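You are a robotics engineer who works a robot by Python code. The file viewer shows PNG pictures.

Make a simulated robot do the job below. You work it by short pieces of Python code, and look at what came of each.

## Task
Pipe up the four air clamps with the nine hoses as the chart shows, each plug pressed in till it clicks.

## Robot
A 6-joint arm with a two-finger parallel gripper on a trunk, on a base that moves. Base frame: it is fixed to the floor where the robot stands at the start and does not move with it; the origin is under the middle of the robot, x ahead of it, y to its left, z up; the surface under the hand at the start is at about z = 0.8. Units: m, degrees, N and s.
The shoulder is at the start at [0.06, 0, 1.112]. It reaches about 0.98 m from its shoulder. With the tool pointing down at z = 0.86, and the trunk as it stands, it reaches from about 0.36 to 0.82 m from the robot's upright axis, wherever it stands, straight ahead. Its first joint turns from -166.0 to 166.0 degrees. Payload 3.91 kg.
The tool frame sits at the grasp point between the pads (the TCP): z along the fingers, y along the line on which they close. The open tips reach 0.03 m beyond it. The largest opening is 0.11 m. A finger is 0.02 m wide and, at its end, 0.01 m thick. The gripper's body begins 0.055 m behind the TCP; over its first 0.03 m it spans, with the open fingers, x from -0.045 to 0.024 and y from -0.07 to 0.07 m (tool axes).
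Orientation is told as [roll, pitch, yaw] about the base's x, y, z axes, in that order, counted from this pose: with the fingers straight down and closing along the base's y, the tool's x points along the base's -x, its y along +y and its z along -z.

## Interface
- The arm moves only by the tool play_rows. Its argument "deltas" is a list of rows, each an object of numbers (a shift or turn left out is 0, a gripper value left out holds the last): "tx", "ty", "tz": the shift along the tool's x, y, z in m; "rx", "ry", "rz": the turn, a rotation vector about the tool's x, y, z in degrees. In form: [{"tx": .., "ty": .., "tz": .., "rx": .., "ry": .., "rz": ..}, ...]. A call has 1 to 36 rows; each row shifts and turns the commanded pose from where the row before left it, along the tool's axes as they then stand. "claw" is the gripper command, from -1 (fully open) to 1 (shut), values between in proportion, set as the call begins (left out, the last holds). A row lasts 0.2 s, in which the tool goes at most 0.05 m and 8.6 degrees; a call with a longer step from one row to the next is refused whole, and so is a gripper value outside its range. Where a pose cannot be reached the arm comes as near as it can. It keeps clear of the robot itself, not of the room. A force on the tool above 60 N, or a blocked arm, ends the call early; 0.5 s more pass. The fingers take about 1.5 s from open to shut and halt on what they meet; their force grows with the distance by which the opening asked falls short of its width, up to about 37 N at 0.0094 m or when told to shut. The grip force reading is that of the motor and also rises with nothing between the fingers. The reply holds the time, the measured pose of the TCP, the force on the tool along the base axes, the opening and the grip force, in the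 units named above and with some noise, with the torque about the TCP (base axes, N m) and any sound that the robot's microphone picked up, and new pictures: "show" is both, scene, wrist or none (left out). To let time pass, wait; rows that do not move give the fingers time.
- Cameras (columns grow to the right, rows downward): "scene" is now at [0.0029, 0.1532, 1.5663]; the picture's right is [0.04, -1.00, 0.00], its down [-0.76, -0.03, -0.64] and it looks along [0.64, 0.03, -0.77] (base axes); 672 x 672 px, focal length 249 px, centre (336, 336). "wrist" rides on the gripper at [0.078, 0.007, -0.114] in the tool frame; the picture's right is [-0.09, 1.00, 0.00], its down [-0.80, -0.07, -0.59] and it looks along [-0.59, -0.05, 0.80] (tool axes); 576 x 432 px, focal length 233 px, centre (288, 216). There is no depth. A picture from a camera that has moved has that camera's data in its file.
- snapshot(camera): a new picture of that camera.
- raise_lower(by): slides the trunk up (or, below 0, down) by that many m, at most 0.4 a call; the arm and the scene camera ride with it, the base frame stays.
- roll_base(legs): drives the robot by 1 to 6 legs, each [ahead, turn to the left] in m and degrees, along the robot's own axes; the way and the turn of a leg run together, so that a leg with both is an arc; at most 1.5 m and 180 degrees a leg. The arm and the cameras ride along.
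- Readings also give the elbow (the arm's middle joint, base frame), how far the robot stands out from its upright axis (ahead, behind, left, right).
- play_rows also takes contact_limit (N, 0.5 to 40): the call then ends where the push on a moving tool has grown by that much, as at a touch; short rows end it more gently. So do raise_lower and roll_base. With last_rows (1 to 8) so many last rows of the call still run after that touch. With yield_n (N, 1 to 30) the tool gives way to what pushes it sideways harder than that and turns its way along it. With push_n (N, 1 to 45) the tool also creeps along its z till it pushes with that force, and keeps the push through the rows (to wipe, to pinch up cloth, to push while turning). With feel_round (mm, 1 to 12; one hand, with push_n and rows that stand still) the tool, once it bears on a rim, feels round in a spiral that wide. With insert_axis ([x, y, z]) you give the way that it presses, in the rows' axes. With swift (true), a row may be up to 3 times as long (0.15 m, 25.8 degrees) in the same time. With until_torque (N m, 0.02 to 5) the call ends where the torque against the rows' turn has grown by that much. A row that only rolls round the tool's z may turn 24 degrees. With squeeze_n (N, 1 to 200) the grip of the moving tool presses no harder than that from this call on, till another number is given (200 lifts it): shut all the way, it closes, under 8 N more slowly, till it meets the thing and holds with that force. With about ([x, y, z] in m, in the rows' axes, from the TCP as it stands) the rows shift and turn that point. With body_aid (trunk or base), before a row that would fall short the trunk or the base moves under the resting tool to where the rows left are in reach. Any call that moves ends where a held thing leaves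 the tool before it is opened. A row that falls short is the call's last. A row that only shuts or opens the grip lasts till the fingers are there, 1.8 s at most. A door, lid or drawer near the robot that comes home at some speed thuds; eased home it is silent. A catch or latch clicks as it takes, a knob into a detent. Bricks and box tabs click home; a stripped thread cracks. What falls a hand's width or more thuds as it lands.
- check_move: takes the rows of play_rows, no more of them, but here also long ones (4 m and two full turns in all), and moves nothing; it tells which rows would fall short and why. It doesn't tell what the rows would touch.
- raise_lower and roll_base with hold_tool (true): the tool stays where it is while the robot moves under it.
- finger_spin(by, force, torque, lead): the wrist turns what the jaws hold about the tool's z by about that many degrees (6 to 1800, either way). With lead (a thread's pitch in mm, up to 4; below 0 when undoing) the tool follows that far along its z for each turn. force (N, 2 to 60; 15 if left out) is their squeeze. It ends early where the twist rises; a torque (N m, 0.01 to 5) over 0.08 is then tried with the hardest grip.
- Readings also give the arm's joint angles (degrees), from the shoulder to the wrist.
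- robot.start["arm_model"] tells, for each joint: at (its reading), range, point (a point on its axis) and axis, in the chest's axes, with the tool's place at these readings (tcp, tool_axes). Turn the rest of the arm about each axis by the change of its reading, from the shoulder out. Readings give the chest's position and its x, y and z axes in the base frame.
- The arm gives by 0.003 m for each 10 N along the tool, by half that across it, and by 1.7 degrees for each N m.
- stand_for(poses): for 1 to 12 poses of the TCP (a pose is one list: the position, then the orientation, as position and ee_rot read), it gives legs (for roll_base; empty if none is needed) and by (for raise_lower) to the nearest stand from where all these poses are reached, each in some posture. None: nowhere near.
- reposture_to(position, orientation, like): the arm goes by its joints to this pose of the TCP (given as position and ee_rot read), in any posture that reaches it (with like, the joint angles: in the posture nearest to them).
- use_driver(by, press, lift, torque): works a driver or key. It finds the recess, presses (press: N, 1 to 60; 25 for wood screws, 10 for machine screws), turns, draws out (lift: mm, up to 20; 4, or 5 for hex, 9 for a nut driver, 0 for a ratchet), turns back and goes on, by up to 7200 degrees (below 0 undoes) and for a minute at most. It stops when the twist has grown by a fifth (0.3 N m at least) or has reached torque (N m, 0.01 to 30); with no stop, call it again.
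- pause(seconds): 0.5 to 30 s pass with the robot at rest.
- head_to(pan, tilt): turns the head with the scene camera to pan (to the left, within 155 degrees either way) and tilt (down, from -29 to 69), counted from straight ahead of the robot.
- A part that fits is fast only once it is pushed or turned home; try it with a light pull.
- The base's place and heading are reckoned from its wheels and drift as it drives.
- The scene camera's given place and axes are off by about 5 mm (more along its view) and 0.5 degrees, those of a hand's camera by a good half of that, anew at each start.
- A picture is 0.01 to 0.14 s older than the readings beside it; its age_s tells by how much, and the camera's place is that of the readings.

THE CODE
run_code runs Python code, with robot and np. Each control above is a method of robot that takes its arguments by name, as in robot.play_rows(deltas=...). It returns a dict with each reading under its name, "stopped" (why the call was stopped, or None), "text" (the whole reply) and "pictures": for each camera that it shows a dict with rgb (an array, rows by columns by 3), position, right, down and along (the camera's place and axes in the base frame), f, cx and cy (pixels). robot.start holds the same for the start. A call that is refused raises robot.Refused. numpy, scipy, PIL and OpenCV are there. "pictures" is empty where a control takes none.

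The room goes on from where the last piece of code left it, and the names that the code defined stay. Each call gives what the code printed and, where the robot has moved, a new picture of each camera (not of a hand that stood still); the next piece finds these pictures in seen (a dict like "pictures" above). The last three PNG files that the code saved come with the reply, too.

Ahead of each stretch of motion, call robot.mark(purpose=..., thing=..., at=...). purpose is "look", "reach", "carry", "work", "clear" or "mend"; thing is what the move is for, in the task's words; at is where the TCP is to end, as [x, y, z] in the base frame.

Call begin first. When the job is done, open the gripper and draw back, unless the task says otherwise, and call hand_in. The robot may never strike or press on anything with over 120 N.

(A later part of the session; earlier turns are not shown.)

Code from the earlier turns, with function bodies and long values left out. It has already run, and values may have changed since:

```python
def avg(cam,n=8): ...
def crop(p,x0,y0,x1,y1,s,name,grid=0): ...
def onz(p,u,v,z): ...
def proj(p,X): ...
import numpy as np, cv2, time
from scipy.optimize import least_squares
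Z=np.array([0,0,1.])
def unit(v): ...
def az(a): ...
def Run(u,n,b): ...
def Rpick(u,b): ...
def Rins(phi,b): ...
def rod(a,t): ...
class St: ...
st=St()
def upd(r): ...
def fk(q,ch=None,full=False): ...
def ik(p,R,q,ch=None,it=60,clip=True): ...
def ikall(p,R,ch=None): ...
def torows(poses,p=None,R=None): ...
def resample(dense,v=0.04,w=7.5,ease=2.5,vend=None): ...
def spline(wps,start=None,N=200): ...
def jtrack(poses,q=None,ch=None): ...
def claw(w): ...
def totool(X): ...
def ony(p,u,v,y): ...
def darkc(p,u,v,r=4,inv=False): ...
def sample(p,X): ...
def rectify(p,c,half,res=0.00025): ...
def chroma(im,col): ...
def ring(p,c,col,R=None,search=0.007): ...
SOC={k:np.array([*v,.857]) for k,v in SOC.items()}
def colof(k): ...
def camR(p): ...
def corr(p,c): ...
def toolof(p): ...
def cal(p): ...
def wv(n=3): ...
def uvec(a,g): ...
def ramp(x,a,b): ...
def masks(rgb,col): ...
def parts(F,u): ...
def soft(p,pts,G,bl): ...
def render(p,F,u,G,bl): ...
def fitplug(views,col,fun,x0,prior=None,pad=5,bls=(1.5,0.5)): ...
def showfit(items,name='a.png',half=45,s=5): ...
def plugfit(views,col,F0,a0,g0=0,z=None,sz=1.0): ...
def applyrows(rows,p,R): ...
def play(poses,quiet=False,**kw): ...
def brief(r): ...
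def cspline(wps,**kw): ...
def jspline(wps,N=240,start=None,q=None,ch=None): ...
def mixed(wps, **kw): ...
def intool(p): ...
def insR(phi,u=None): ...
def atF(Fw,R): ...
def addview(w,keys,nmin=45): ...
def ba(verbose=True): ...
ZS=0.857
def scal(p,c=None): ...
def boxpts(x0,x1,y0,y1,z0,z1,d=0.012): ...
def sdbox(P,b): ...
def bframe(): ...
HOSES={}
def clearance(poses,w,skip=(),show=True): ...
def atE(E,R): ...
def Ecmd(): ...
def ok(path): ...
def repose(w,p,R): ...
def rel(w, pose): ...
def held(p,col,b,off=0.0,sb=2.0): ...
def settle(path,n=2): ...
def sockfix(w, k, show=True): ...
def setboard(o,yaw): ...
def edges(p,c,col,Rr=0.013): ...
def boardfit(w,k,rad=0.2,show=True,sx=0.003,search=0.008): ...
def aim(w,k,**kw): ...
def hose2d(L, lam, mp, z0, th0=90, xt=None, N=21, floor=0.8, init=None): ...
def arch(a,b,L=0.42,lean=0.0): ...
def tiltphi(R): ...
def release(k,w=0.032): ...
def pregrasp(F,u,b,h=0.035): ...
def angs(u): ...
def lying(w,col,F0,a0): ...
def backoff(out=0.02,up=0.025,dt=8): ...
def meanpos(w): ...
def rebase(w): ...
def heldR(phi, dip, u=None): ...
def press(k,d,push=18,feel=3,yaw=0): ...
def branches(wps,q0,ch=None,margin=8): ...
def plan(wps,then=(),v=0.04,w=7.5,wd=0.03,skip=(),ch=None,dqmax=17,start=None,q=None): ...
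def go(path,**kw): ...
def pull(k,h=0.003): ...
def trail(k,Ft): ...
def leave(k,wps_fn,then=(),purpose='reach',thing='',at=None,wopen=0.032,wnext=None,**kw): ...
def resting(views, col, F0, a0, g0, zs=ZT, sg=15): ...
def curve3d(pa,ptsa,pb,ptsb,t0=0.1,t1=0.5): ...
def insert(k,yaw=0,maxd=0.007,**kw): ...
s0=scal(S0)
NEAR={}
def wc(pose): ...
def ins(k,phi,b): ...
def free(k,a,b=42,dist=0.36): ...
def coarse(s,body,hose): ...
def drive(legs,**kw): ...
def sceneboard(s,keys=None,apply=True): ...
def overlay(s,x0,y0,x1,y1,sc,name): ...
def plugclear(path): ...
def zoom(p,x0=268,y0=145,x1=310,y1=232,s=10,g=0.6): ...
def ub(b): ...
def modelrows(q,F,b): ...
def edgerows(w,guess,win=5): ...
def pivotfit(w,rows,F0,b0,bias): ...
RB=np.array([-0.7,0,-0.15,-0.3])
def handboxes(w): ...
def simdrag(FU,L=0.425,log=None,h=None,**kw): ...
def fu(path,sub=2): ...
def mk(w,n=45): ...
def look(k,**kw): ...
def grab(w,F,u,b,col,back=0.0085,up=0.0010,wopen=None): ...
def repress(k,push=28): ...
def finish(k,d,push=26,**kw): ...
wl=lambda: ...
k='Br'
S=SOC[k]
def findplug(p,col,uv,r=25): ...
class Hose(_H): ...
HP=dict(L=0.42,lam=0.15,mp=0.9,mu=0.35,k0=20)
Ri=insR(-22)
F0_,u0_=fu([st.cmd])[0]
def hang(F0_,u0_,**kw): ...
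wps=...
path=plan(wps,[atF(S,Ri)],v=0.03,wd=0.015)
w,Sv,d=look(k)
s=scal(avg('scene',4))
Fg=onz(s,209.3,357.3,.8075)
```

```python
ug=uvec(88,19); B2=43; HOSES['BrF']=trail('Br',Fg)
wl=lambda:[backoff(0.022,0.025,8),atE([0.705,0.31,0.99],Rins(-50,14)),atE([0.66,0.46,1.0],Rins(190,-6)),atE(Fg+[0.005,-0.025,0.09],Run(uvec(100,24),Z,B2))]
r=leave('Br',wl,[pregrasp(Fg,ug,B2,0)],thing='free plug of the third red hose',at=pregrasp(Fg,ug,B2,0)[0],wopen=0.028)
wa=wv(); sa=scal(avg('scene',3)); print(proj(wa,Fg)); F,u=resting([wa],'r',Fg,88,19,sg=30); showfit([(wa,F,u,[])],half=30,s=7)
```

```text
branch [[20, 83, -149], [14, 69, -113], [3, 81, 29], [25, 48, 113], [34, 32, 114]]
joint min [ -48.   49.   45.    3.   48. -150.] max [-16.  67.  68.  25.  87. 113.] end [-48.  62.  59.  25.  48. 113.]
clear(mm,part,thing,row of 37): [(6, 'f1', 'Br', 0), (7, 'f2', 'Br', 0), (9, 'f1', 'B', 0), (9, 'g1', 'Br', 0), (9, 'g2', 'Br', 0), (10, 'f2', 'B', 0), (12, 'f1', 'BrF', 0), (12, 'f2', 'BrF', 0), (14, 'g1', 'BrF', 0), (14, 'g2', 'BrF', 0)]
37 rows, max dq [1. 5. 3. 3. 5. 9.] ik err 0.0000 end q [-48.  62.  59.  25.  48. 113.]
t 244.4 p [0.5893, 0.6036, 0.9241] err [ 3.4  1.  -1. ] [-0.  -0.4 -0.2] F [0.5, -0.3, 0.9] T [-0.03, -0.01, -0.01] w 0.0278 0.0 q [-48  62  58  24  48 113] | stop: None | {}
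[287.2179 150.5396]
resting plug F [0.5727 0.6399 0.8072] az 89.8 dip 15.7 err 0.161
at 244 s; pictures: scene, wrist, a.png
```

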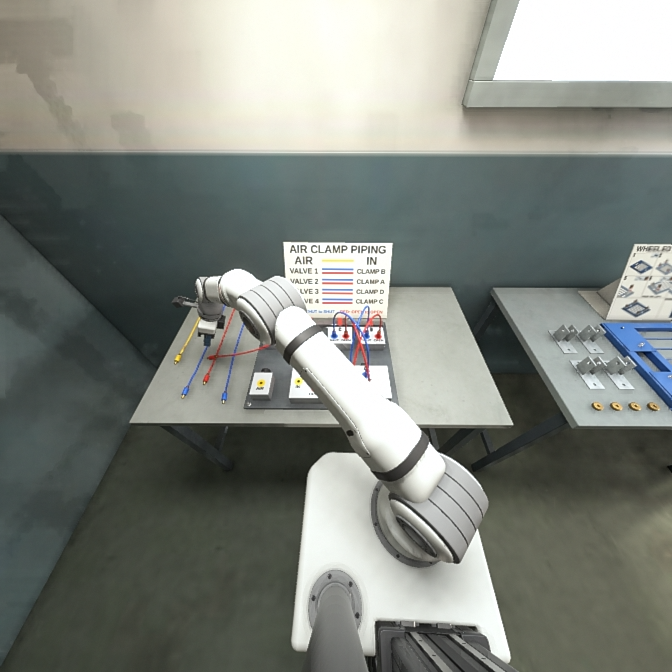

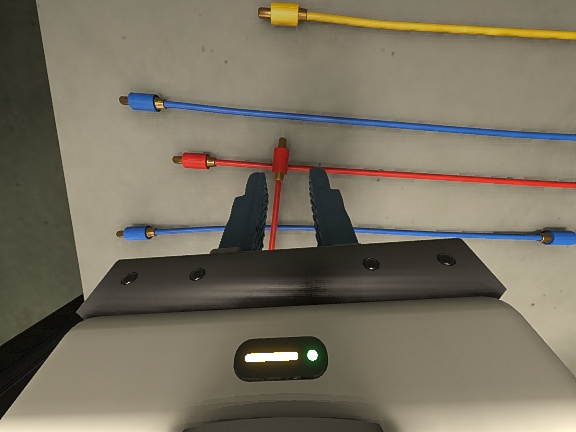

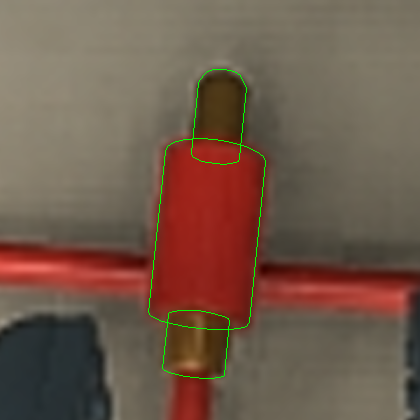

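```python
for n,c,a in[('R1','r',(183,159.5)),('B1','b',(131,100.5)),('Y','y',(271,13)),('B2','b',(124,233))]: NEAR[n]=lying(wa,c,onz(wa,*a,.8075),182)
F,u=resting([wa],'r',F,89.8,21,sg=0.1)
path=plan([pregrasp(F,u,B2)],wd=0.028); r=go(settle(path,1),quiet=True); w=wv(); F,u=resting([w],'r',F,*angs(u),sg=0.5)
w=grab(w,F,u,B2,'r',back=0.0085,up=0.0008)
```

```text
lying plug F [0.4723 0.62   0.8075] az 181.8 err 0.130
lying plug F [0.4206 0.6726 0.8075] az 180.6 err 0.136
lying plug F [0.5533 0.7574 0.8075] az 181.6 err 0.219
lying plug F [0.4059 0.532  0.8075] az 189.1 err 0.139
resting plug F [0.5727 0.6394 0.807 ] az 90.2 dip 21.0 err 0.167
branch [[29, 36, 118]]
joint min [-50.  62.  59.  25.  36. 113.] max [-48.  65.  63.  29.  48. 118.] end [-50.  65.  63.  29.  36. 118.]
clear(mm,part,thing,row of 4): []
4 rows, max dq [1. 1. 2. 2. 4. 2.] ik err 0.0000 end q [-50.  65.  63.  29.  36. 118.]
resting plug F [0.5734 0.6393 0.807 ] az 90.0 dip 20.4 err 0.146
down: F [-0.1, 0.1, 1.2] None E z 0.8104 of 0.8107
t 249.1 p [0.5762, 0.6181, 0.8372] err [ 0.3 -0.3 -0.4] [ 0.2 -0.2 -0. ] F [-0.2, 0.4, 0.6] T [0.02, 0.0, -0.02] w 0.0139 36.2 q [-49  68  61  32  34 115] | stop: None | {'mean force': [0.21, -0.14, 0.99]}
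held: ahead of tips 9.1 mm, x [1.2 0.  0.1 5. ] F [0.0065 0.0001 0.0364] err 0.172
rows [152.5 167.2 203.5 216.2] [(151.5, 0.68), (203.9, 0.43), (205.6, 0.94), (213.7, 0.38), (215.2, 0.33), (217.4, 1.15)]
at 249 s; pictures: scene, wrist, a.png
```

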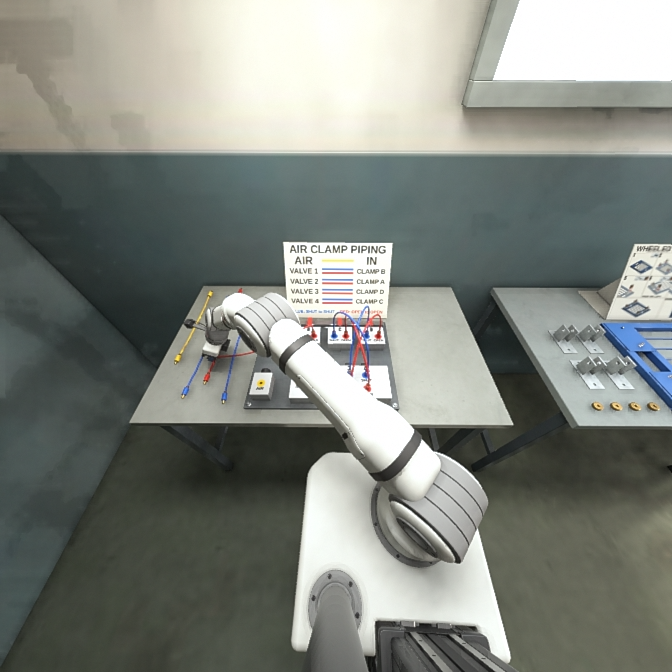

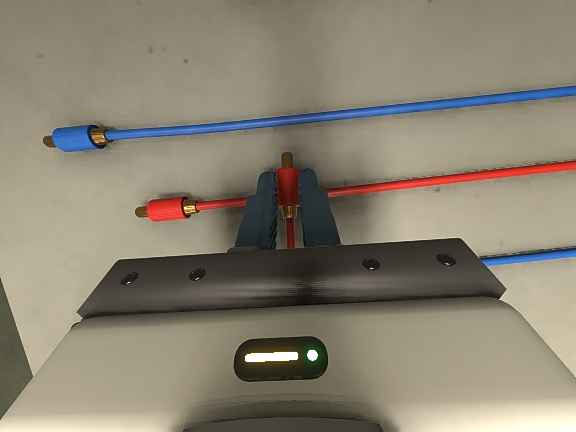

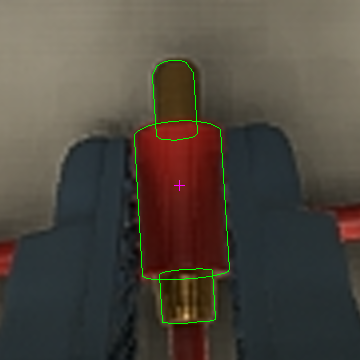

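```python
Fn,bn=pivotfit(w,[151.5,np.nan,203.9,216.3],st.hF.copy(),48,RB); st.hF,st.hu=Fn,ub(bn)
HOSES.pop('BrF')
k='1r'; S=SOC[k]; Ri=insR(166); p,R=st.cmd
wps=[(p+[0.0,-0.004,0.035],R),atF([0.53,0.52,0.935],heldR(108,42)),atF([0.455,0.36,0.965],heldR(140,70)),atF(S+[-0.002,0.022,0.055],heldR(163,88)),atF(S+[0,0,0.022],Ri)]
path=plan(wps,[atF(S,Ri)],v=0.037,wd=0.015); plugclear(path)
robot.mark(purpose='carry',thing='red hose plug to valve 1 OPEN',at=list(atF(S,Ri)[0]))
r=go(settle(path,1)); w,Sv,d=look(k)
```

```text
pivot fit: beta 51.5 slide 0.2 side 0.0 res [ 0.  0. -0.] F [0.0074 0.0001 0.0357]
branch [[30, 36, 117], [-3, 60, 126], [-40, 53, 129], [89, -49, -12], [77, -52, 1], [74, -52, 5]]
joint min [-64.  17.  61. -40. -52. -12.] max [-45.  68. 143.  89.  60. 129.] end [-63.  38. 143.  77. -52.   1.]
clear(mm,part,thing,row of 30): []
30 rows, max dq [ 3.  4.  8. 15. 11. 17.] ik err 0.0000 end q [-63.  38. 143.  77. -52.   1.]
3bD 0.121; 3rD 0.110; 4rC 0.165; 4bC 0.172; 
t 256.3 p [0.4182, 0.2385, 0.9065] err [ 0.4  1.4 -0.5] [ 0.1 -0.4  0.2] F [-0.4, 0.7, -0.6] T [0.0, -0.04, -0.01] w 0.0145 37.2 q [-63  38 143  76 -52   1] | stop: None | {}
rows model [151.5 167.1 203.9 216.3] seen [151.4, 166.4, 203.2, 215.6] all [(151.4, 1.36), (166.4, 0.89), (167.9, 0.36), (203.2, 1.35), (204.7, 0.93), (215.6, 1.49), (217.6, 1.75)]
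rings {'1r': 69, '2r': 70, '1b': 45, '2b': 25, 'IN': 65} shift mm [-1.8  0.6  1.4] rot [-0.6 -1.6 -3.1] bias -0.04 med 0.11 px
 tip to hole mm [-0.6  1.  -8.9] axis [ 0.0069  0.002  -1.    ]
at 256 s; pictures: scene, wrist, a.png
```

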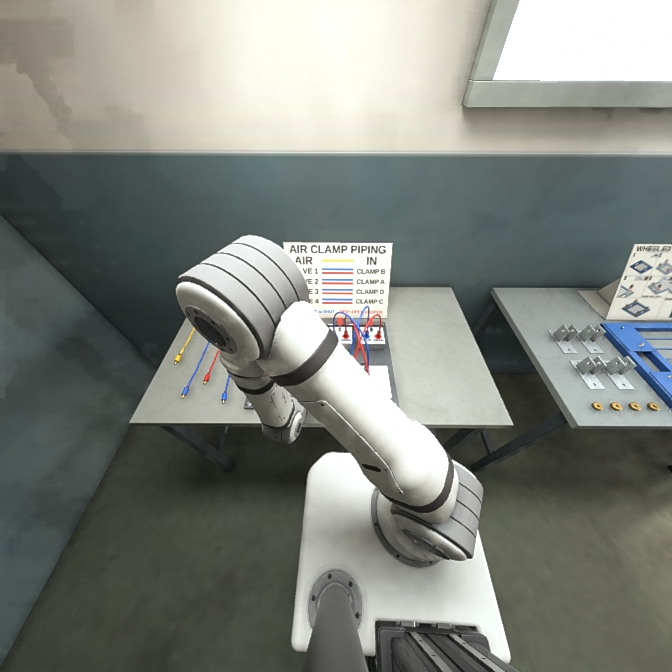

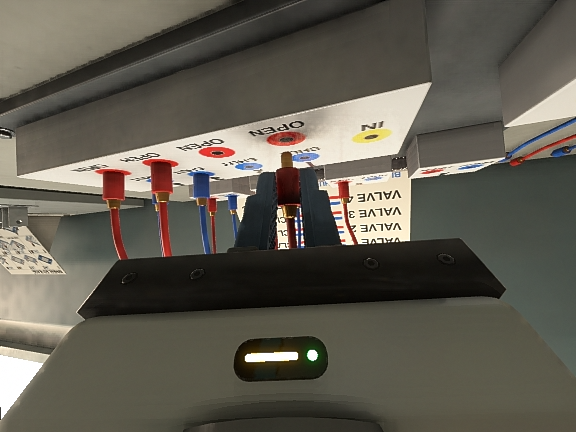

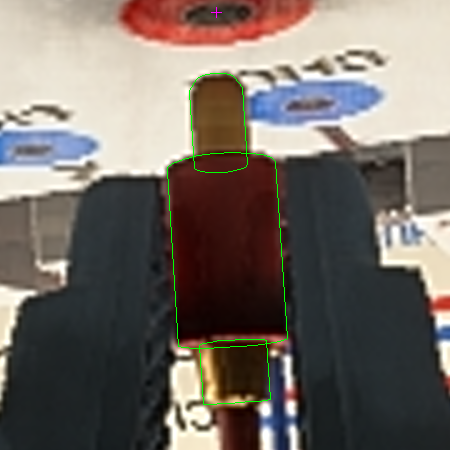

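```python
Fn,bn=pivotfit(w,[151.4,166.4,203.2,215.6],st.hF.copy(),51.5,RB); st.hF,st.hu=Fn,ub(bn); Sv,d=aim(w,k)
r=finish(k,d); w=wv(); showfit([(w,w['tp']+w['tR']@st.hF,w['tR']@st.hu,[])],half=45,s=4)
```

```text
pivot fit: beta 49.9 slide 0.3 side 0.1 res [-0.   0.1 -0.1  0. ] F [0.0074 0.0001 0.0362]
rings {'1r': 69, '2r': 70, '1b': 45, '2b': 25, 'IN': 65} shift mm [-1.8  0.6  1.4] rot [-0.6 -1.6 -3.1] bias -0.04 med 0.11 px
 tip to hole mm [-1.3  1.1 -8.6] axis [ 0.0331 -0.0045 -0.9994]
press: t 261.7 heard snap went [-0.0016, 0.0003, -0.0091] F [-2.4, -0.2, 1.4] q [-65.  45. 141.  74. -58.   8.] | stopped in row 10: it sank and bears again, or is held from two sides; the commanded pose is now the measured one
 turned [-0.6 -4.7  0.3] F over face mm [ 0.8  1.1 -0.3]
pull: rose 0.3 mm F [-3.14, 0.36, -6.02] None None
at 263 s; pictures: scene, wrist, a.png
```

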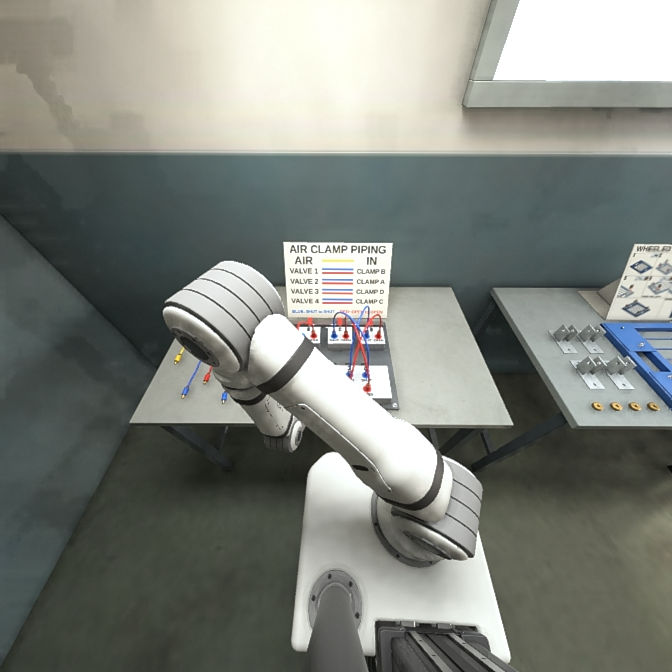

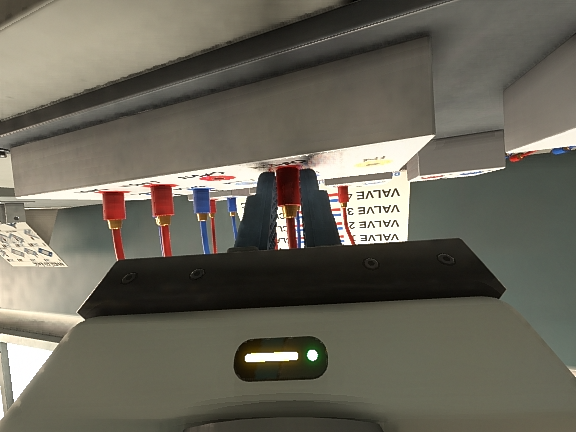

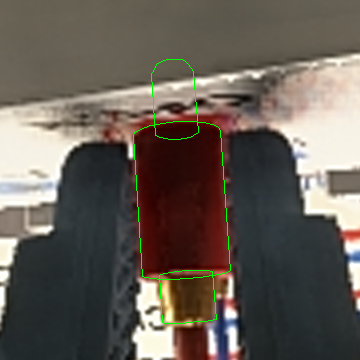

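```python
HOSES['1rB']=arch('1r','Br')
Fg,ug=NEAR['B2']; B=38
wl=lambda:[backoff(0.02,0.025,10),atE([0.405,0.29,0.94],Rins(160,25)),atE([0.42,0.43,0.95],Rins(175,-18)),atE(Fg+[0.02,-0.01,0.085],Run(uvec(187,12),Z,B)),pregrasp(Fg,ug,B)]
r=leave('1r',wl,[pregrasp(Fg,ug,B,0)],thing='near plug of the third blue hose',at=pregrasp(Fg,ug,B,0)[0],wopen=0.03)
w=wv(); F,u=lying(w,'b',Fg,187); showfit([(w,F,u,[])],half=35,s=4); s=scal(avg('scene',3)); overlay(s,280,285,400,400,6,'b.png')
```

```text
branch [[79, -46, -2], [128, -32, -54], [17, 57, 43], [26, 88, 34], [32, 101, 35], [32, 101, 34]]
joint min [-65.  19.  41.  17. -58. -54.] max [-44.  80. 144. 128. 101.  43.] end [-50.  80.  41.  32. 101.  35.]
clear(mm,part,thing,row of 23): [(7, 'f1', 'valve', 0), (7, 'f2', '1r', 0), (7, 'f2', 'valve', 0), (8, 'f1', '1r', 0), (12, 'g2', '1r', 0), (13, 'f2', '1rB', 0), (13, 'g1', '1r', 0), (14, 'f1', '1rB', 0)]
23 rows, max dq [ 3.  8. 11. 15. 10. 16.] ik err 0.0000 end q [-50.  80.  41.  32. 101.  35.]
t 268.5 p [0.4377, 0.5368, 0.86] err [ 0.6 -0.2 -1. ] [ 0.1 -0.4  0.1] F [-1.7, 0.2, 0.2] T [0.0, -0.03, 0.01] w 0.0303 0.1 q [-50  80  42  31 101  34] | stop: None | {}
lying plug F [0.4114 0.5325 0.8075] az 189.0 err 0.138
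at 268 s; pictures: scene, wrist, a.png, b.png
```

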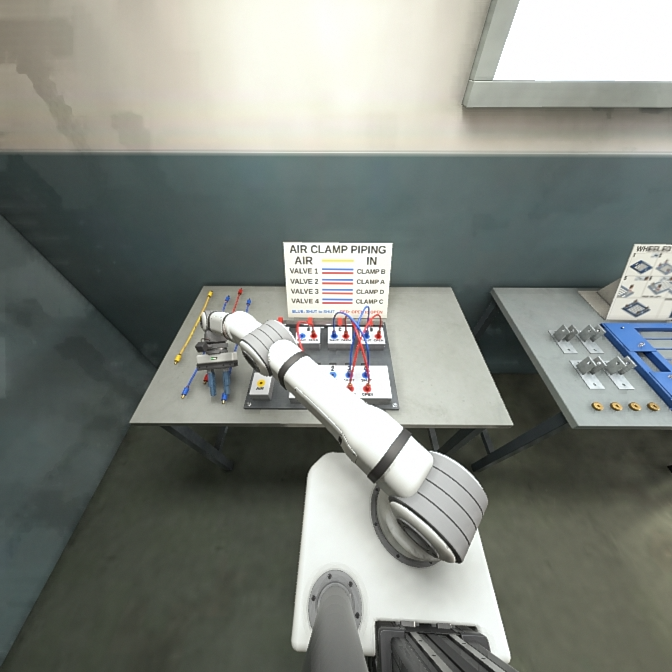

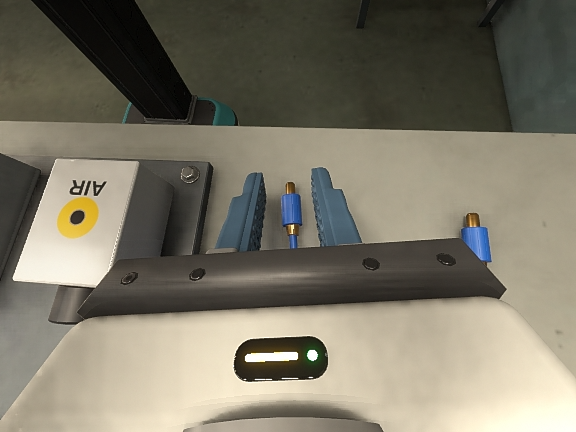

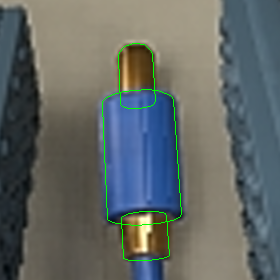

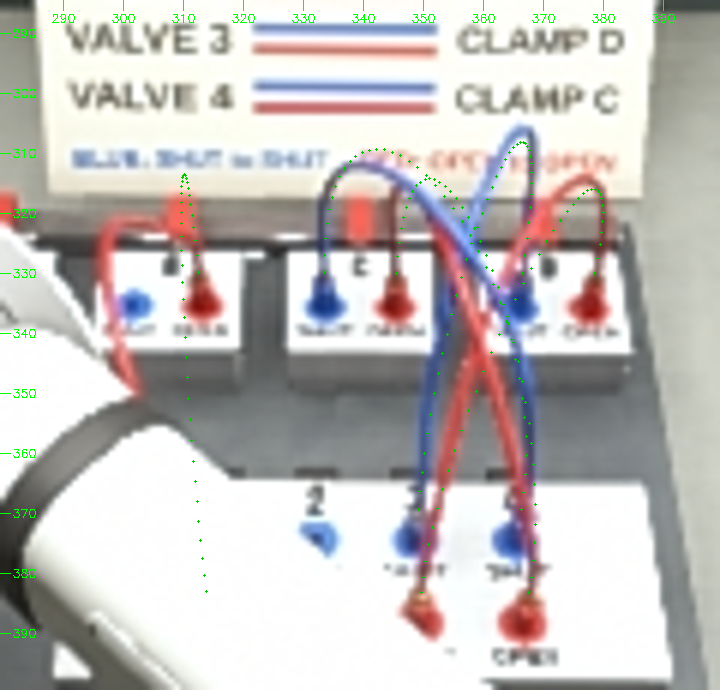

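```python
HOSES['1rB']=arch('1r','Br',lean=0.045)
w=grab(w,F,u,B,'b',back=0.008)
k='Bb'; S=SOC[k]; Ri=insR(-10); p,R=st.cmd
wps=[(p+[-0.002,0.0,0.035],R),atF([0.375,0.53,0.97],heldR(193,42)),atF([0.43,0.45,1.02],heldR(222,62)),atF([0.57,0.385,0.99],heldR(282,78)),atF([0.66,0.325,0.93],heldR(338,88)),atF(S+[0,0,0.022],Ri)]
path=plan(wps,[atF(S,Ri)],wd=0.015); plugclear(path)
h=simdrag(fu([st.cmd]+path+[atF(S,Ri)]),log=8,**HP)
```

```text
down: F [0.4, -1.7, 0.5] None E z 0.8092 of 0.8085
t 271.7 p [0.4439, 0.539, 0.8277] err [1.2 1.5 0.7] [ 0.1 -0.4  0.2] F [-0.3, 0.0, 0.1] T [0.0, -0.01, 0.02] w 0.0145 37.3 q [-50  86  34  31 102  35] | stop: None | {'mean force': [-0.15, 0.11, 0.27]}
held: ahead of tips 9.7 mm, x [ 1.7 -0.  -0.1 -0.1] F [ 0.0051 -0.0001  0.0383] err 0.143
rows [154.3 166.1 200.1 213.3] [(154.2, 0.7), (165.5, 0.49), (200.5, 0.94), (202.6, 1.49), (205.5, 0.5), (213.8, 0.78), (215.7, 0.36)]
branch [[32, 102, 35], [8, 63, 44], [-4, 42, 17], [36, 45, -95], [24, 91, -141], [19, 95, -152], [19, 93, -152]]
joint min [ -62.   24.   34.   -4.   42. -152.] max [-22.  86. 105.  36. 102.  44.] end [ -22.   69.   49.   19.   95. -152.]
clear(mm,part,thing,row of 32): [(11, 'g1', '1rB', 31), (11, 'g1', 'Br', 31), (13, 'f1', 'table', 0), (13, 'f2', 'table', 0)]
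32 rows, max dq [ 3.  8.  9.  6.  7. 14.] ik err 0.0000 end q [ -22.   69.   49.   19.   95. -152.]
3bD 0.240; 3rD 0.276; 4rC 0.164; 4bC 0.120; 1rB 0.043; 
0 held [0.41 0.53 0.81] free [0.89  0.608 0.806] [ 9. -1.] top 0.81
8 held [0.39 0.53 0.91] free [0.849 0.602 0.806] [9. 3.] top 0.92
16 held [0.37 0.53 0.97] free [0.777 0.592 0.806] [ 7. 21.] top 1.01
24 held [0.41 0.47 1.02] free [0.732 0.583 0.809] [15. 38.] top 1.07
32 held [0.48 0.42 1.01] free [0.728 0.584 0.809] [ 6. 42.] top 1.08
40 held [0.54 0.4  1.  ] free [0.729 0.584 0.809] [ 4. 47.] top 1.08
48 held [0.61 0.37 0.98] free [0.728 0.583 0.808] [12. 37.] top 1.06
56 held [0.66 0.34 0.95] free [0.729 0.582 0.807] [24. 34.] top 1.04
64 held [0.66 0.3  0.88] free [0.729 0.581 0.806] [32. 23.] top 0.99
66 held [0.66 0.3  0.86] free [0.729 0.582 0.806] [30. 19.] top 0.97
at 272 s; pictures: scene, wrist, a.png
```

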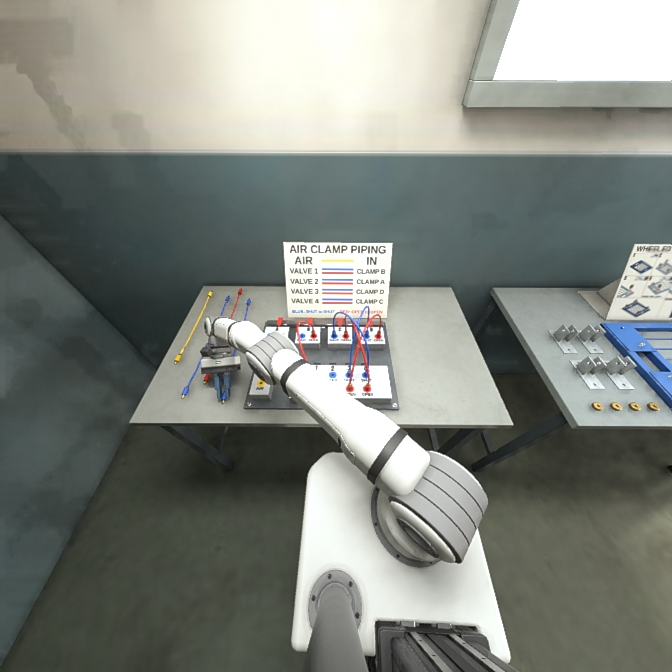

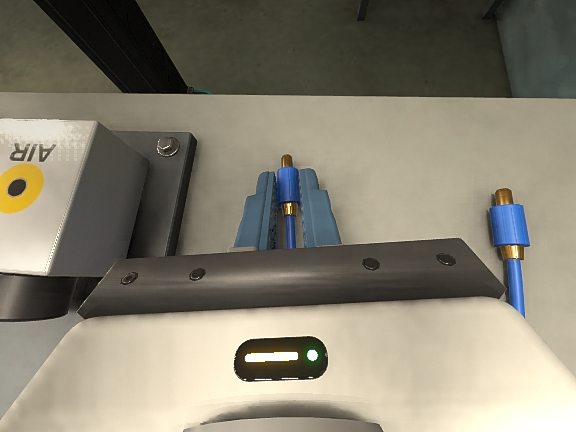

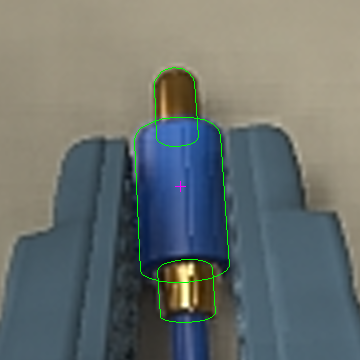

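```python
robot.mark(purpose='carry',thing='blue hose plug to clamp B SHUT',at=list(atF(S,Ri)[0]))
r=go(settle(path,1)); w,Sv,d=look(k); s=scal(avg('scene',3)); crop(s,195,295,345,405,6,'b.png',10)
```

```text
t 278.7 p [0.6711, 0.2976, 0.9133] err [-4.1  0.8  0.9] [ 0.  -0.4 -0.3] F [0.6, -0.4, -1.6] T [0.01, 0.02, -0.01] w 0.0145 36.5 q [ -22   68   51   19   93 -152] | stop: None | {}
rows model [154.3 166.1 200.1 213.3] seen [153.9, 166.4, 200.4, 213.4] all [(151.4, 0.42), (153.9, 0.96), (166.4, 0.44), (200.4, 1.36), (202.4, 0.93), (213.4, 1.56), (215.2, 1.33)]
rings {'1b': 37, 'Ab': 72, 'Ar': 70, 'Bb': 70} shift mm [0.  2.6 0.1] rot [ 0.8 -3.1 -2.2] bias 0.00 med 0.10 px
 tip to hole mm [  3.9   0.6 -10.4] axis [ 0.0078 -0.0023 -1.    ]
at 279 s; pictures: scene, wrist, a.png, b.png
```

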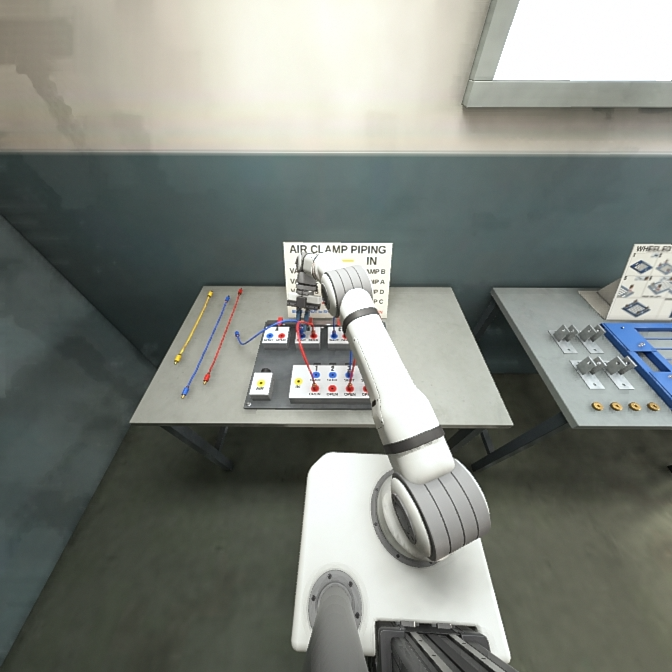

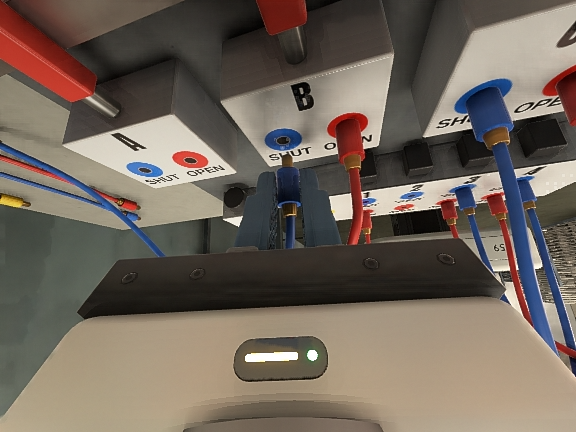

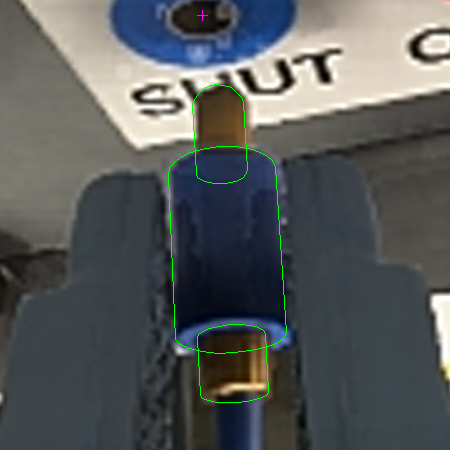

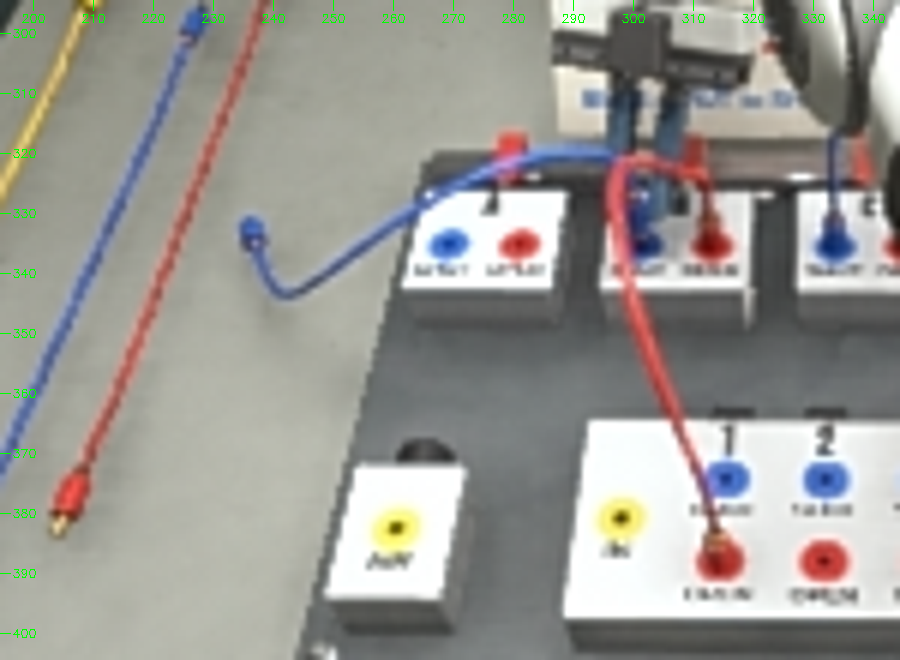

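```python
r=finish(k,d); s=scal(avg('scene',4)); crop(s,215,310,305,360,10,'b.png',5)
Fg=onz(s,236,331.3,.8075); print(Fg,onz(s,238.5,339,.812),onz(s,241,343,.815))
```

```text
press: t 283.9 heard snap went [0.0013, -0.0008, -0.009] F [-3.8, -0.1, 2.9] q [ -22.   75.   43.   21.   98. -152.] | stopped in row 10: it sank and bears again, or is held from two sides; the commanded pose is now the measured one
 turned [1.  3.3 0. ] F over face mm [0.5 2.7 0. ]
pull: rose 0.0 mm F [-3.5, -2.8, -3.27] None None
[0.7094 0.5776 0.8075] [0.6663 0.5536 0.812 ] [0.6446 0.5367 0.815 ]
at 285 s; pictures: scene, wrist, b.png
```

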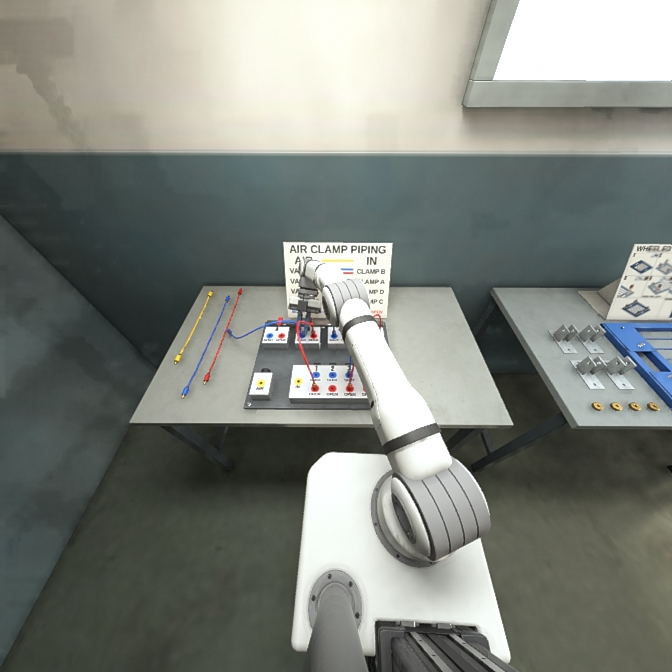

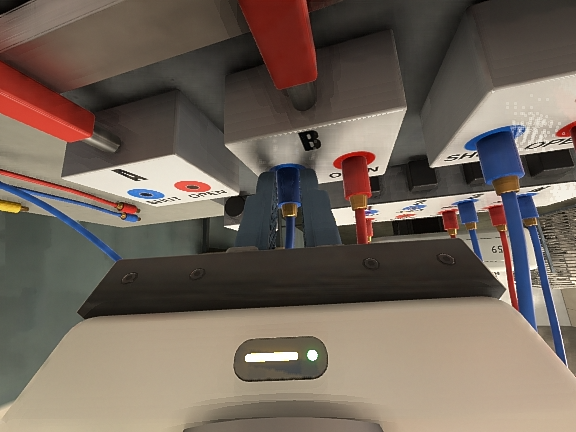

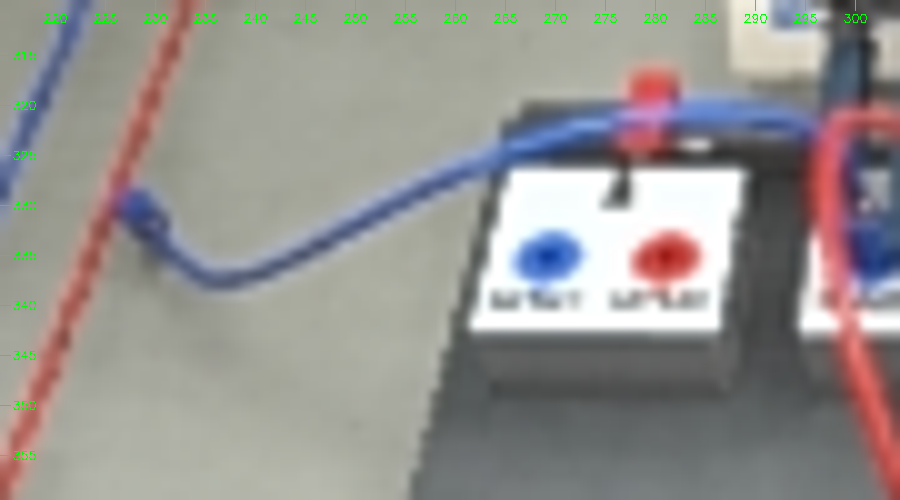

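```python
Fg=onz(s,227.3,329.5,.8075); ug=uvec(42,20); print(Fg)
HOSES['BbF']=trail('Bb',Fg)
print('wall',onz(s0,140,412,0),onz(s0,20,635,0),'legs',onz(s0,235,457,0),onz(s0,430,440,0))
for stand in[(0.02,0.5),(0.03,0.44)]:
    ch=(np.array([stand[0],stand[1],1.111]),np.eye(3)); print(stand)
    for n,pz in[('BbF',pregrasp(Fg,ug,44,0)),('BbF+',pregrasp(Fg,ug,44,0.08)),('1b120',ins('1b',120,46)),('B1',pregrasp(*NEAR['B1'],38,0)),('Y',pregrasp(*NEAR['Y'],38,0)),('Ab-35',ins('Ab',-35,41)),('Ab20',ins('Ab',20,41)),('Ar-30',ins('Ar',-30,41)),('Ar0',ins('Ar',5,41)),('2b',ins('2b',182,46)),('2r',ins('2r',182,46)),('AIR225',ins('AIR',225,41)),('IN170',ins('IN',170,46))]:
        print('  ',n,np.round(ikall(*pz,ch)).astype(int).tolist())
```

```text
[0.7176 0.6158 0.8075]
wall [0.6193 1.4493 0.    ] [-0.326   1.4266  0.    ] legs [0.3729 0.7495 0.    ] [ 0.5119 -0.4076  0.    ]
(0.02, 0.5)
   BbF [[-4, 53, 98, -118, -18, -95], [-4, 53, 98, 62, 18, 85]]
   BbF+ [[-4, 44, 99, -135, -22, -78], [-4, 44, 99, 45, 22, 102]]
   1b120 [[20, 40, 136, 42, -43, -4]]
   B1 [[-18, 61, 93, 14, 76, 8]]
   Y [[-22, 79, 48, 16, 102, 16]]
   Ab-35 [[14, 70, 53, 14, 96, -162]]
   Ab20 [[2, 70, 54, -14, 95, 162]]
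   Ar-30 [[16, 73, 46, 9, 101, -167]]
   Ar0 [[9, 73, 46, -9, 101, 168]]
   2b [[53, 42, 126, -66, -40, 15], [53, 42, 126, 114, 40, -165]]
   2r [[60, 41, 131, -69, -42, 11], [60, 41, 131, 111, 43, -169]]
   AIR225 [[37, 37, 139, -87, -41, 6]]
   IN170 [[40, 39, 146, -28, -50, -3]]
(0.03, 0.44)
   BbF [[-11, 52, 98, -117, -15, -91], [-11, 52, 98, 63, 15, 89]]
   BbF+ [[-11, 44, 100, -136, -19, -71], [-11, 44, 100, 44, 19, 109]]
   1b120 [[11, 39, 141, 49, -46, 0]]
   B1 [[-24, 62, 91, -161, -77, -169], [-24, 62, 91, 19, 77, 11]]
   Y [[-26, 83, 41, -160, -105, -159], [-26, 83, 40, 20, 105, 21]]
   Ab-35 [[9, 66, 62, -163, -90, 20], [9, 66, 62, 17, 90, -160]]
   Ab20 [[-3, 68, 58, -11, 94, 166]]
   Ar-30 [[11, 69, 56, 12, 95, -165]]
   Ar0 []
   2b [[49, 40, 135, -55, -43, 6]]
   2r [[56, 39, 140, -59, -45, 1]]
   AIR225 [[29, 36, 146, -72, -41, -2]]
   IN170 []
at 285 s; pictures: none, as the robot has not moved
```

```python
wl=lambda:[backoff(0.022,0.025,8),atE([0.71,0.31,1.02],Rins(-40,14)),atE([0.64,0.24,1.14],Rins(215,0))]
r=leave('Bb',wl,purpose='clear',thing='blue plug in clamp B SHUT',wopen=0.028)
robot.mark(purpose='reach',thing='free plug of the third blue hose (drive to the left stand)',at=[float(a) for a in pregrasp(Fg,ug,44,0)[0]])
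r=drive([[0,94.5],[0.50,0],[0,-94.5]]); s=scal(avg('scene',4)); wa=wv(); rebase(wa); print(st.p,st.q); overlay(s,280,280,560,420,4,'b.png')
```

```text
branch [[17, 94, -152], [13, 76, -120], [0, 72, -10]]
joint min [ -25.   26.   42.    0.   72. -152.] max [-22.  75.  82.  21.  99. -10.] end [-25.  26.  82.   0.  72. -10.]
clear(mm,part,thing,row of 23): [(4, 'f1', 'Bb', 0), (4, 'g1', 'Br', 0), (9, 'f2', 'Bb', 0), (9, 'g1', '1rB', 0), (9, 'g1', 'Bb', 0), (10, 'cam', 'chart', 0), (10, 'f1', 'B', 0), (10, 'f1', 'BbF', 0), (10, 'f2', 'B', 0), (12, 'g2', 'Bb', 0)]
23 rows, max dq [0. 6. 5. 2. 6. 8.] ik err 0.0000 end q [-25.  26.  82.   0.  72. -10.]
t 290.8 p [0.6389, 0.2394, 1.167] err [-1.1 -0.6 -3. ] [ 0.1 -0.3  0.1] F [-0.3, 0.4, 0.0] T [0.04, 0.0, 0.0] w 0.0273 0.1 q [-25  26  83   0  71 -10] | stop: None | {}
base [0.0335, 0.5208, 1.1] [0.0347, 0.522, 1.1116] [0.631, 0.26, 0.297, 0.263] None None
[0.6099 0.7679 1.1679] [-24.6  25.6  83.1   0.   71.1 -10.6]
at 303 s; pictures: scene, wrist, b.png
```

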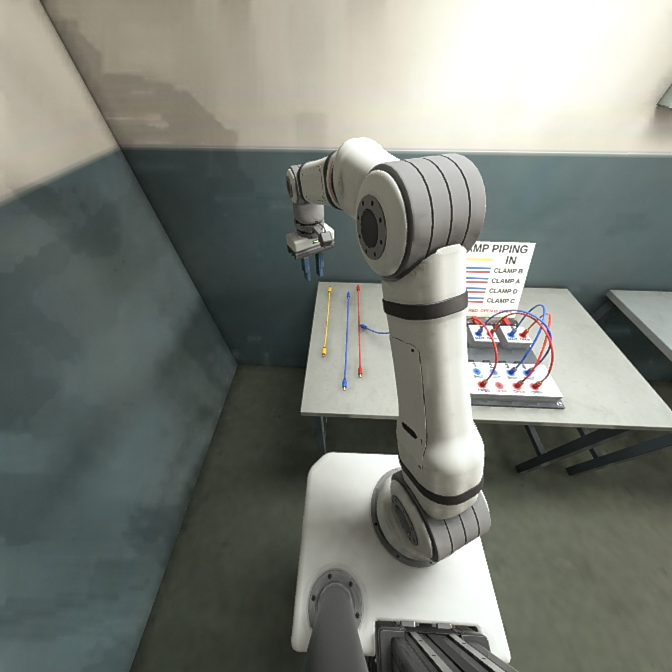

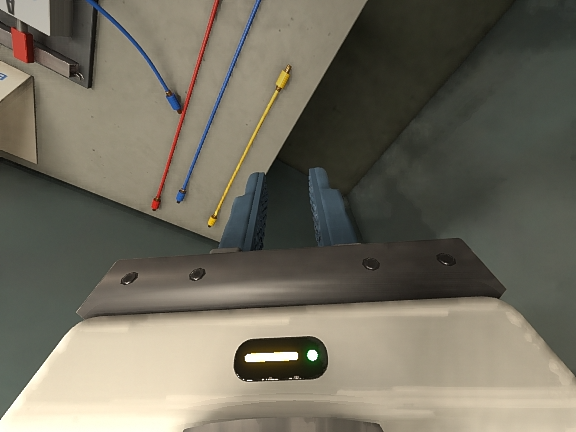

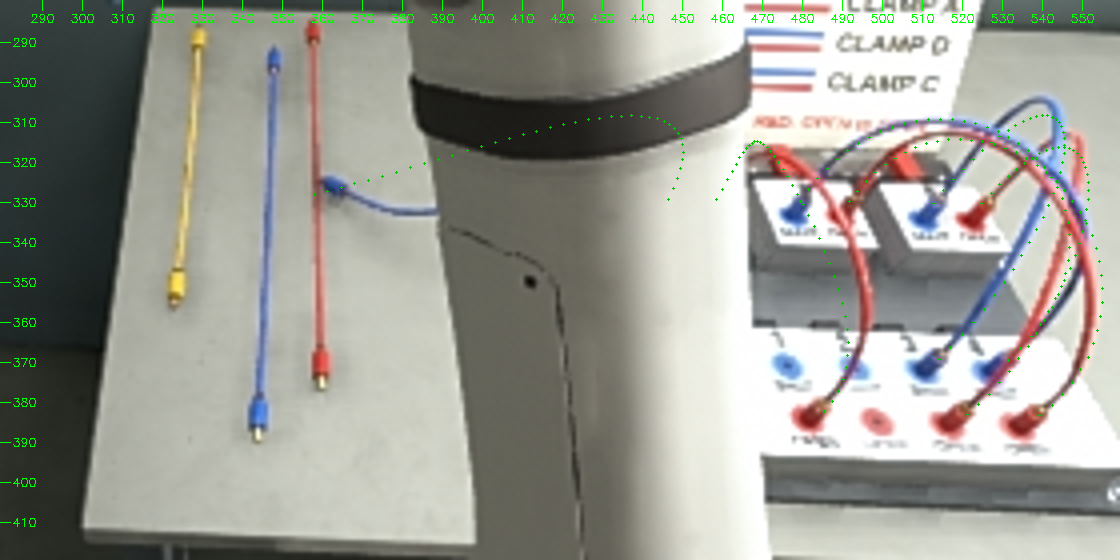

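```python
for k_,a in[('1b',(475.8,370.6)),('2r',(498.5,384.6))]: print(k_,onz(s,*a,ZS)-SOC[k_])
for n,a in[('Y',(323,350.7)),('B1',(343.8,382.6)),('R1',(359.3,370.2))]: print(n,onz(s,*a,.8075)-(NEAR[n][0]-0.012*NEAR[n][1]))
print('Y by wrist',lying(wa,'y',onz(wa,286.5,73,.8075),182)[0]-NEAR['Y'][0])
F,u=resting([wa],'b',onz(wa,177,108,.8075),42,18,sg=30); showfit([(wa,F,u,[]),(s,F,u,[])],half=24,s=7)
```

```text
1b [ 0.0131 -0.0051 -0.    ]
2r [ 0.0117 -0.005   0.    ]
Y [ 0.03   -0.0077  0.    ]
B1 [ 0.0302 -0.0057  0.    ]
R1 [ 0.0315 -0.0072  0.    ]
lying plug F [0.5847 0.7484 0.8075] az 180.7 err 0.214
Y by wrist [ 0.0315 -0.009   0.    ]
resting plug F [0.7387 0.6013 0.807 ] az 38.7 dip 20.3 err 0.148
at 303 s; pictures: a.png
```

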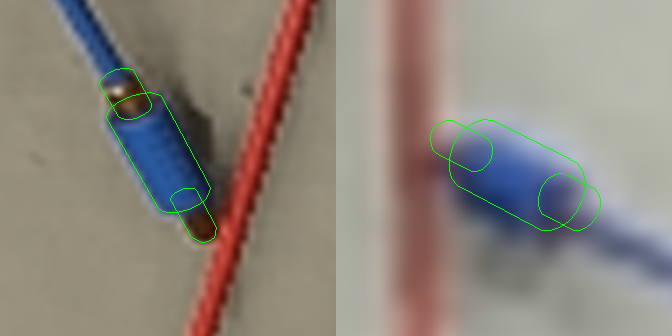

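```python
old=[onz(s0,140,404.3,.8),onz(s0,208,278,.8),SOC['1b'],SOC['2r'],onz(s0,184.6,344.8,.8075),onz(s0,192.3,374.7,.8075),onz(s0,212,363.2,.8075),onz(s0,395.8,391.3,.805)]
new=[onz(s,300.3,411.3,.8),onz(s,317.7,281.5,.8),onz(s,475.8,370.6,ZS),onz(s,498.5,384.6,ZS),onz(s,323,350.7,.8075),onz(s,343.8,382.6,.8075),onz(s,359.3,370.2,.8075),onz(s,564.5,406.5,.805)]
A=np.array(old)[:,:2];Bv=np.array(new)[:,:2]; o=SOC['4b'][:2].copy()
def tf(x,P): c,s_=np.cos(x[2]),np.sin(x[2]); return (P-o)@np.array([[c,s_],[-s_,c]])+o+x[:2]
f=least_squares(lambda x:(tf(x,A)-Bv).ravel(),np.zeros(3),loss='soft_l1',f_scale=0.002); X=f.x; print(X[:2],np.degrees(X[2]),np.round(f.fun*1e3,1))
def moveall(X):
    for k_ in SOC: SOC[k_][:2]=tf(X,SOC[k_][:2])
    for n in HOSES: HOSES[n][:,:2]=tf(X,HOSES[n][:,:2])
    for n in NEAR: Fq=NEAR[n][0].copy(); Fq[:2]=tf(X,Fq[:2]); NEAR[n]=(Fq,uvec(angs(NEAR[n][1])[0]+np.degrees(X[2]),0))
moveall(X); print({n:np.round(NEAR[n][0],3) for n in('B1','R1','Y')},SOC['1b'],SOC['Ab'])
HOSES['BbF']=trail('Bb',F); overlay(s,420,290,570,410,6,'b.png')
B2=43
wps=[atE([0.68,0.66,1.02],Rins(110,-8)),atE(F+[-0.025,-0.015,0.10],Run(uvec(45,26),Z,B2)),pregrasp(F,u,B2)]
path=plan(wps,[ins('1b',120,B2)],wd=0.028); clearance([pregrasp(F,u,B2,0)],0.028)
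```

```text
[ 0.0109 -0.0055] -1.025816444356484 [-2.  -3.4  0.7 -1.6  0.8 -0.3  1.2  0.4  0.1 -0.9  0.7  0.6 -2.7  1.5 -0.2  8.6]
{'B1': array([0.442, 0.668, 0.808]), 'R1': array([0.493, 0.615, 0.808]), 'Y': array([0.577, 0.751, 0.808])} [0.5043 0.2278 0.857 ] [0.6694 0.4118 0.857 ]
branch [[9, 61, 76], [32, 28, 109], [57, 19, 90], [40, -37, -7]]
joint min [-25.  26.  82.   0.  19. -11.] max [  1.  49.  99.  57.  71. 109.] end [ 0. 49. 99. 57. 19. 90.]
clear(mm,part,thing,row of 27): [(12, 'f1', 'BbF', 26)]
27 rows, max dq [ 1.  4.  2. 11.  6.  9.] ik err 0.0000 end q [ 0. 49. 99. 57. 19. 90.]
clear(mm,part,thing,row of 1): [(-4, 'g1', 'BbF', 0), (-2, 'f1', 'BbF', 0), (1, 'body', 'BbF', 0), (5, 'f1', 'table', 0), (5, 'f2', 'table', 0), (12, 'f2', 'BbF', 0)]
at 303 s; pictures: b.png
```

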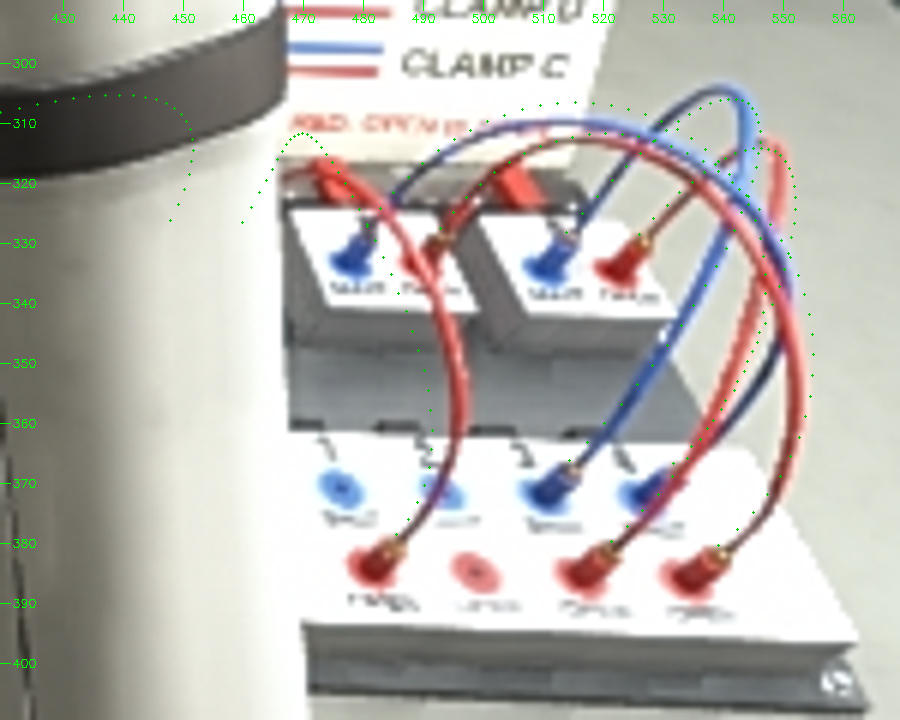

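```python
HOSES['1rB']=arch('1r','Br',lean=0.033)
robot.mark(purpose='reach',thing='free plug of the third blue hose',at=[float(a) for a in pregrasp(F,u,B2,0)[0]])
r=go(settle(path,1)); w=wv(); F,u=resting([w],'b',F,*angs(u),sg=2); showfit([(w,F,u,[])],half=45,s=5)
```

```text
t 308.9 p [0.7209, 0.5898, 0.871] err [-1.4  1.7 -0.6] [0.  0.1 0.2] F [-0.5, 0.2, -0.4] T [-0.01, 0.0, 0.02] w 0.0273 0.1 q [ 0 49 99 57 19 90] | stop: None | {}
resting plug F [0.7312 0.6063 0.807 ] az 38.7 dip 20.4 err 0.130
at 309 s; pictures: scene, wrist, a.png
```

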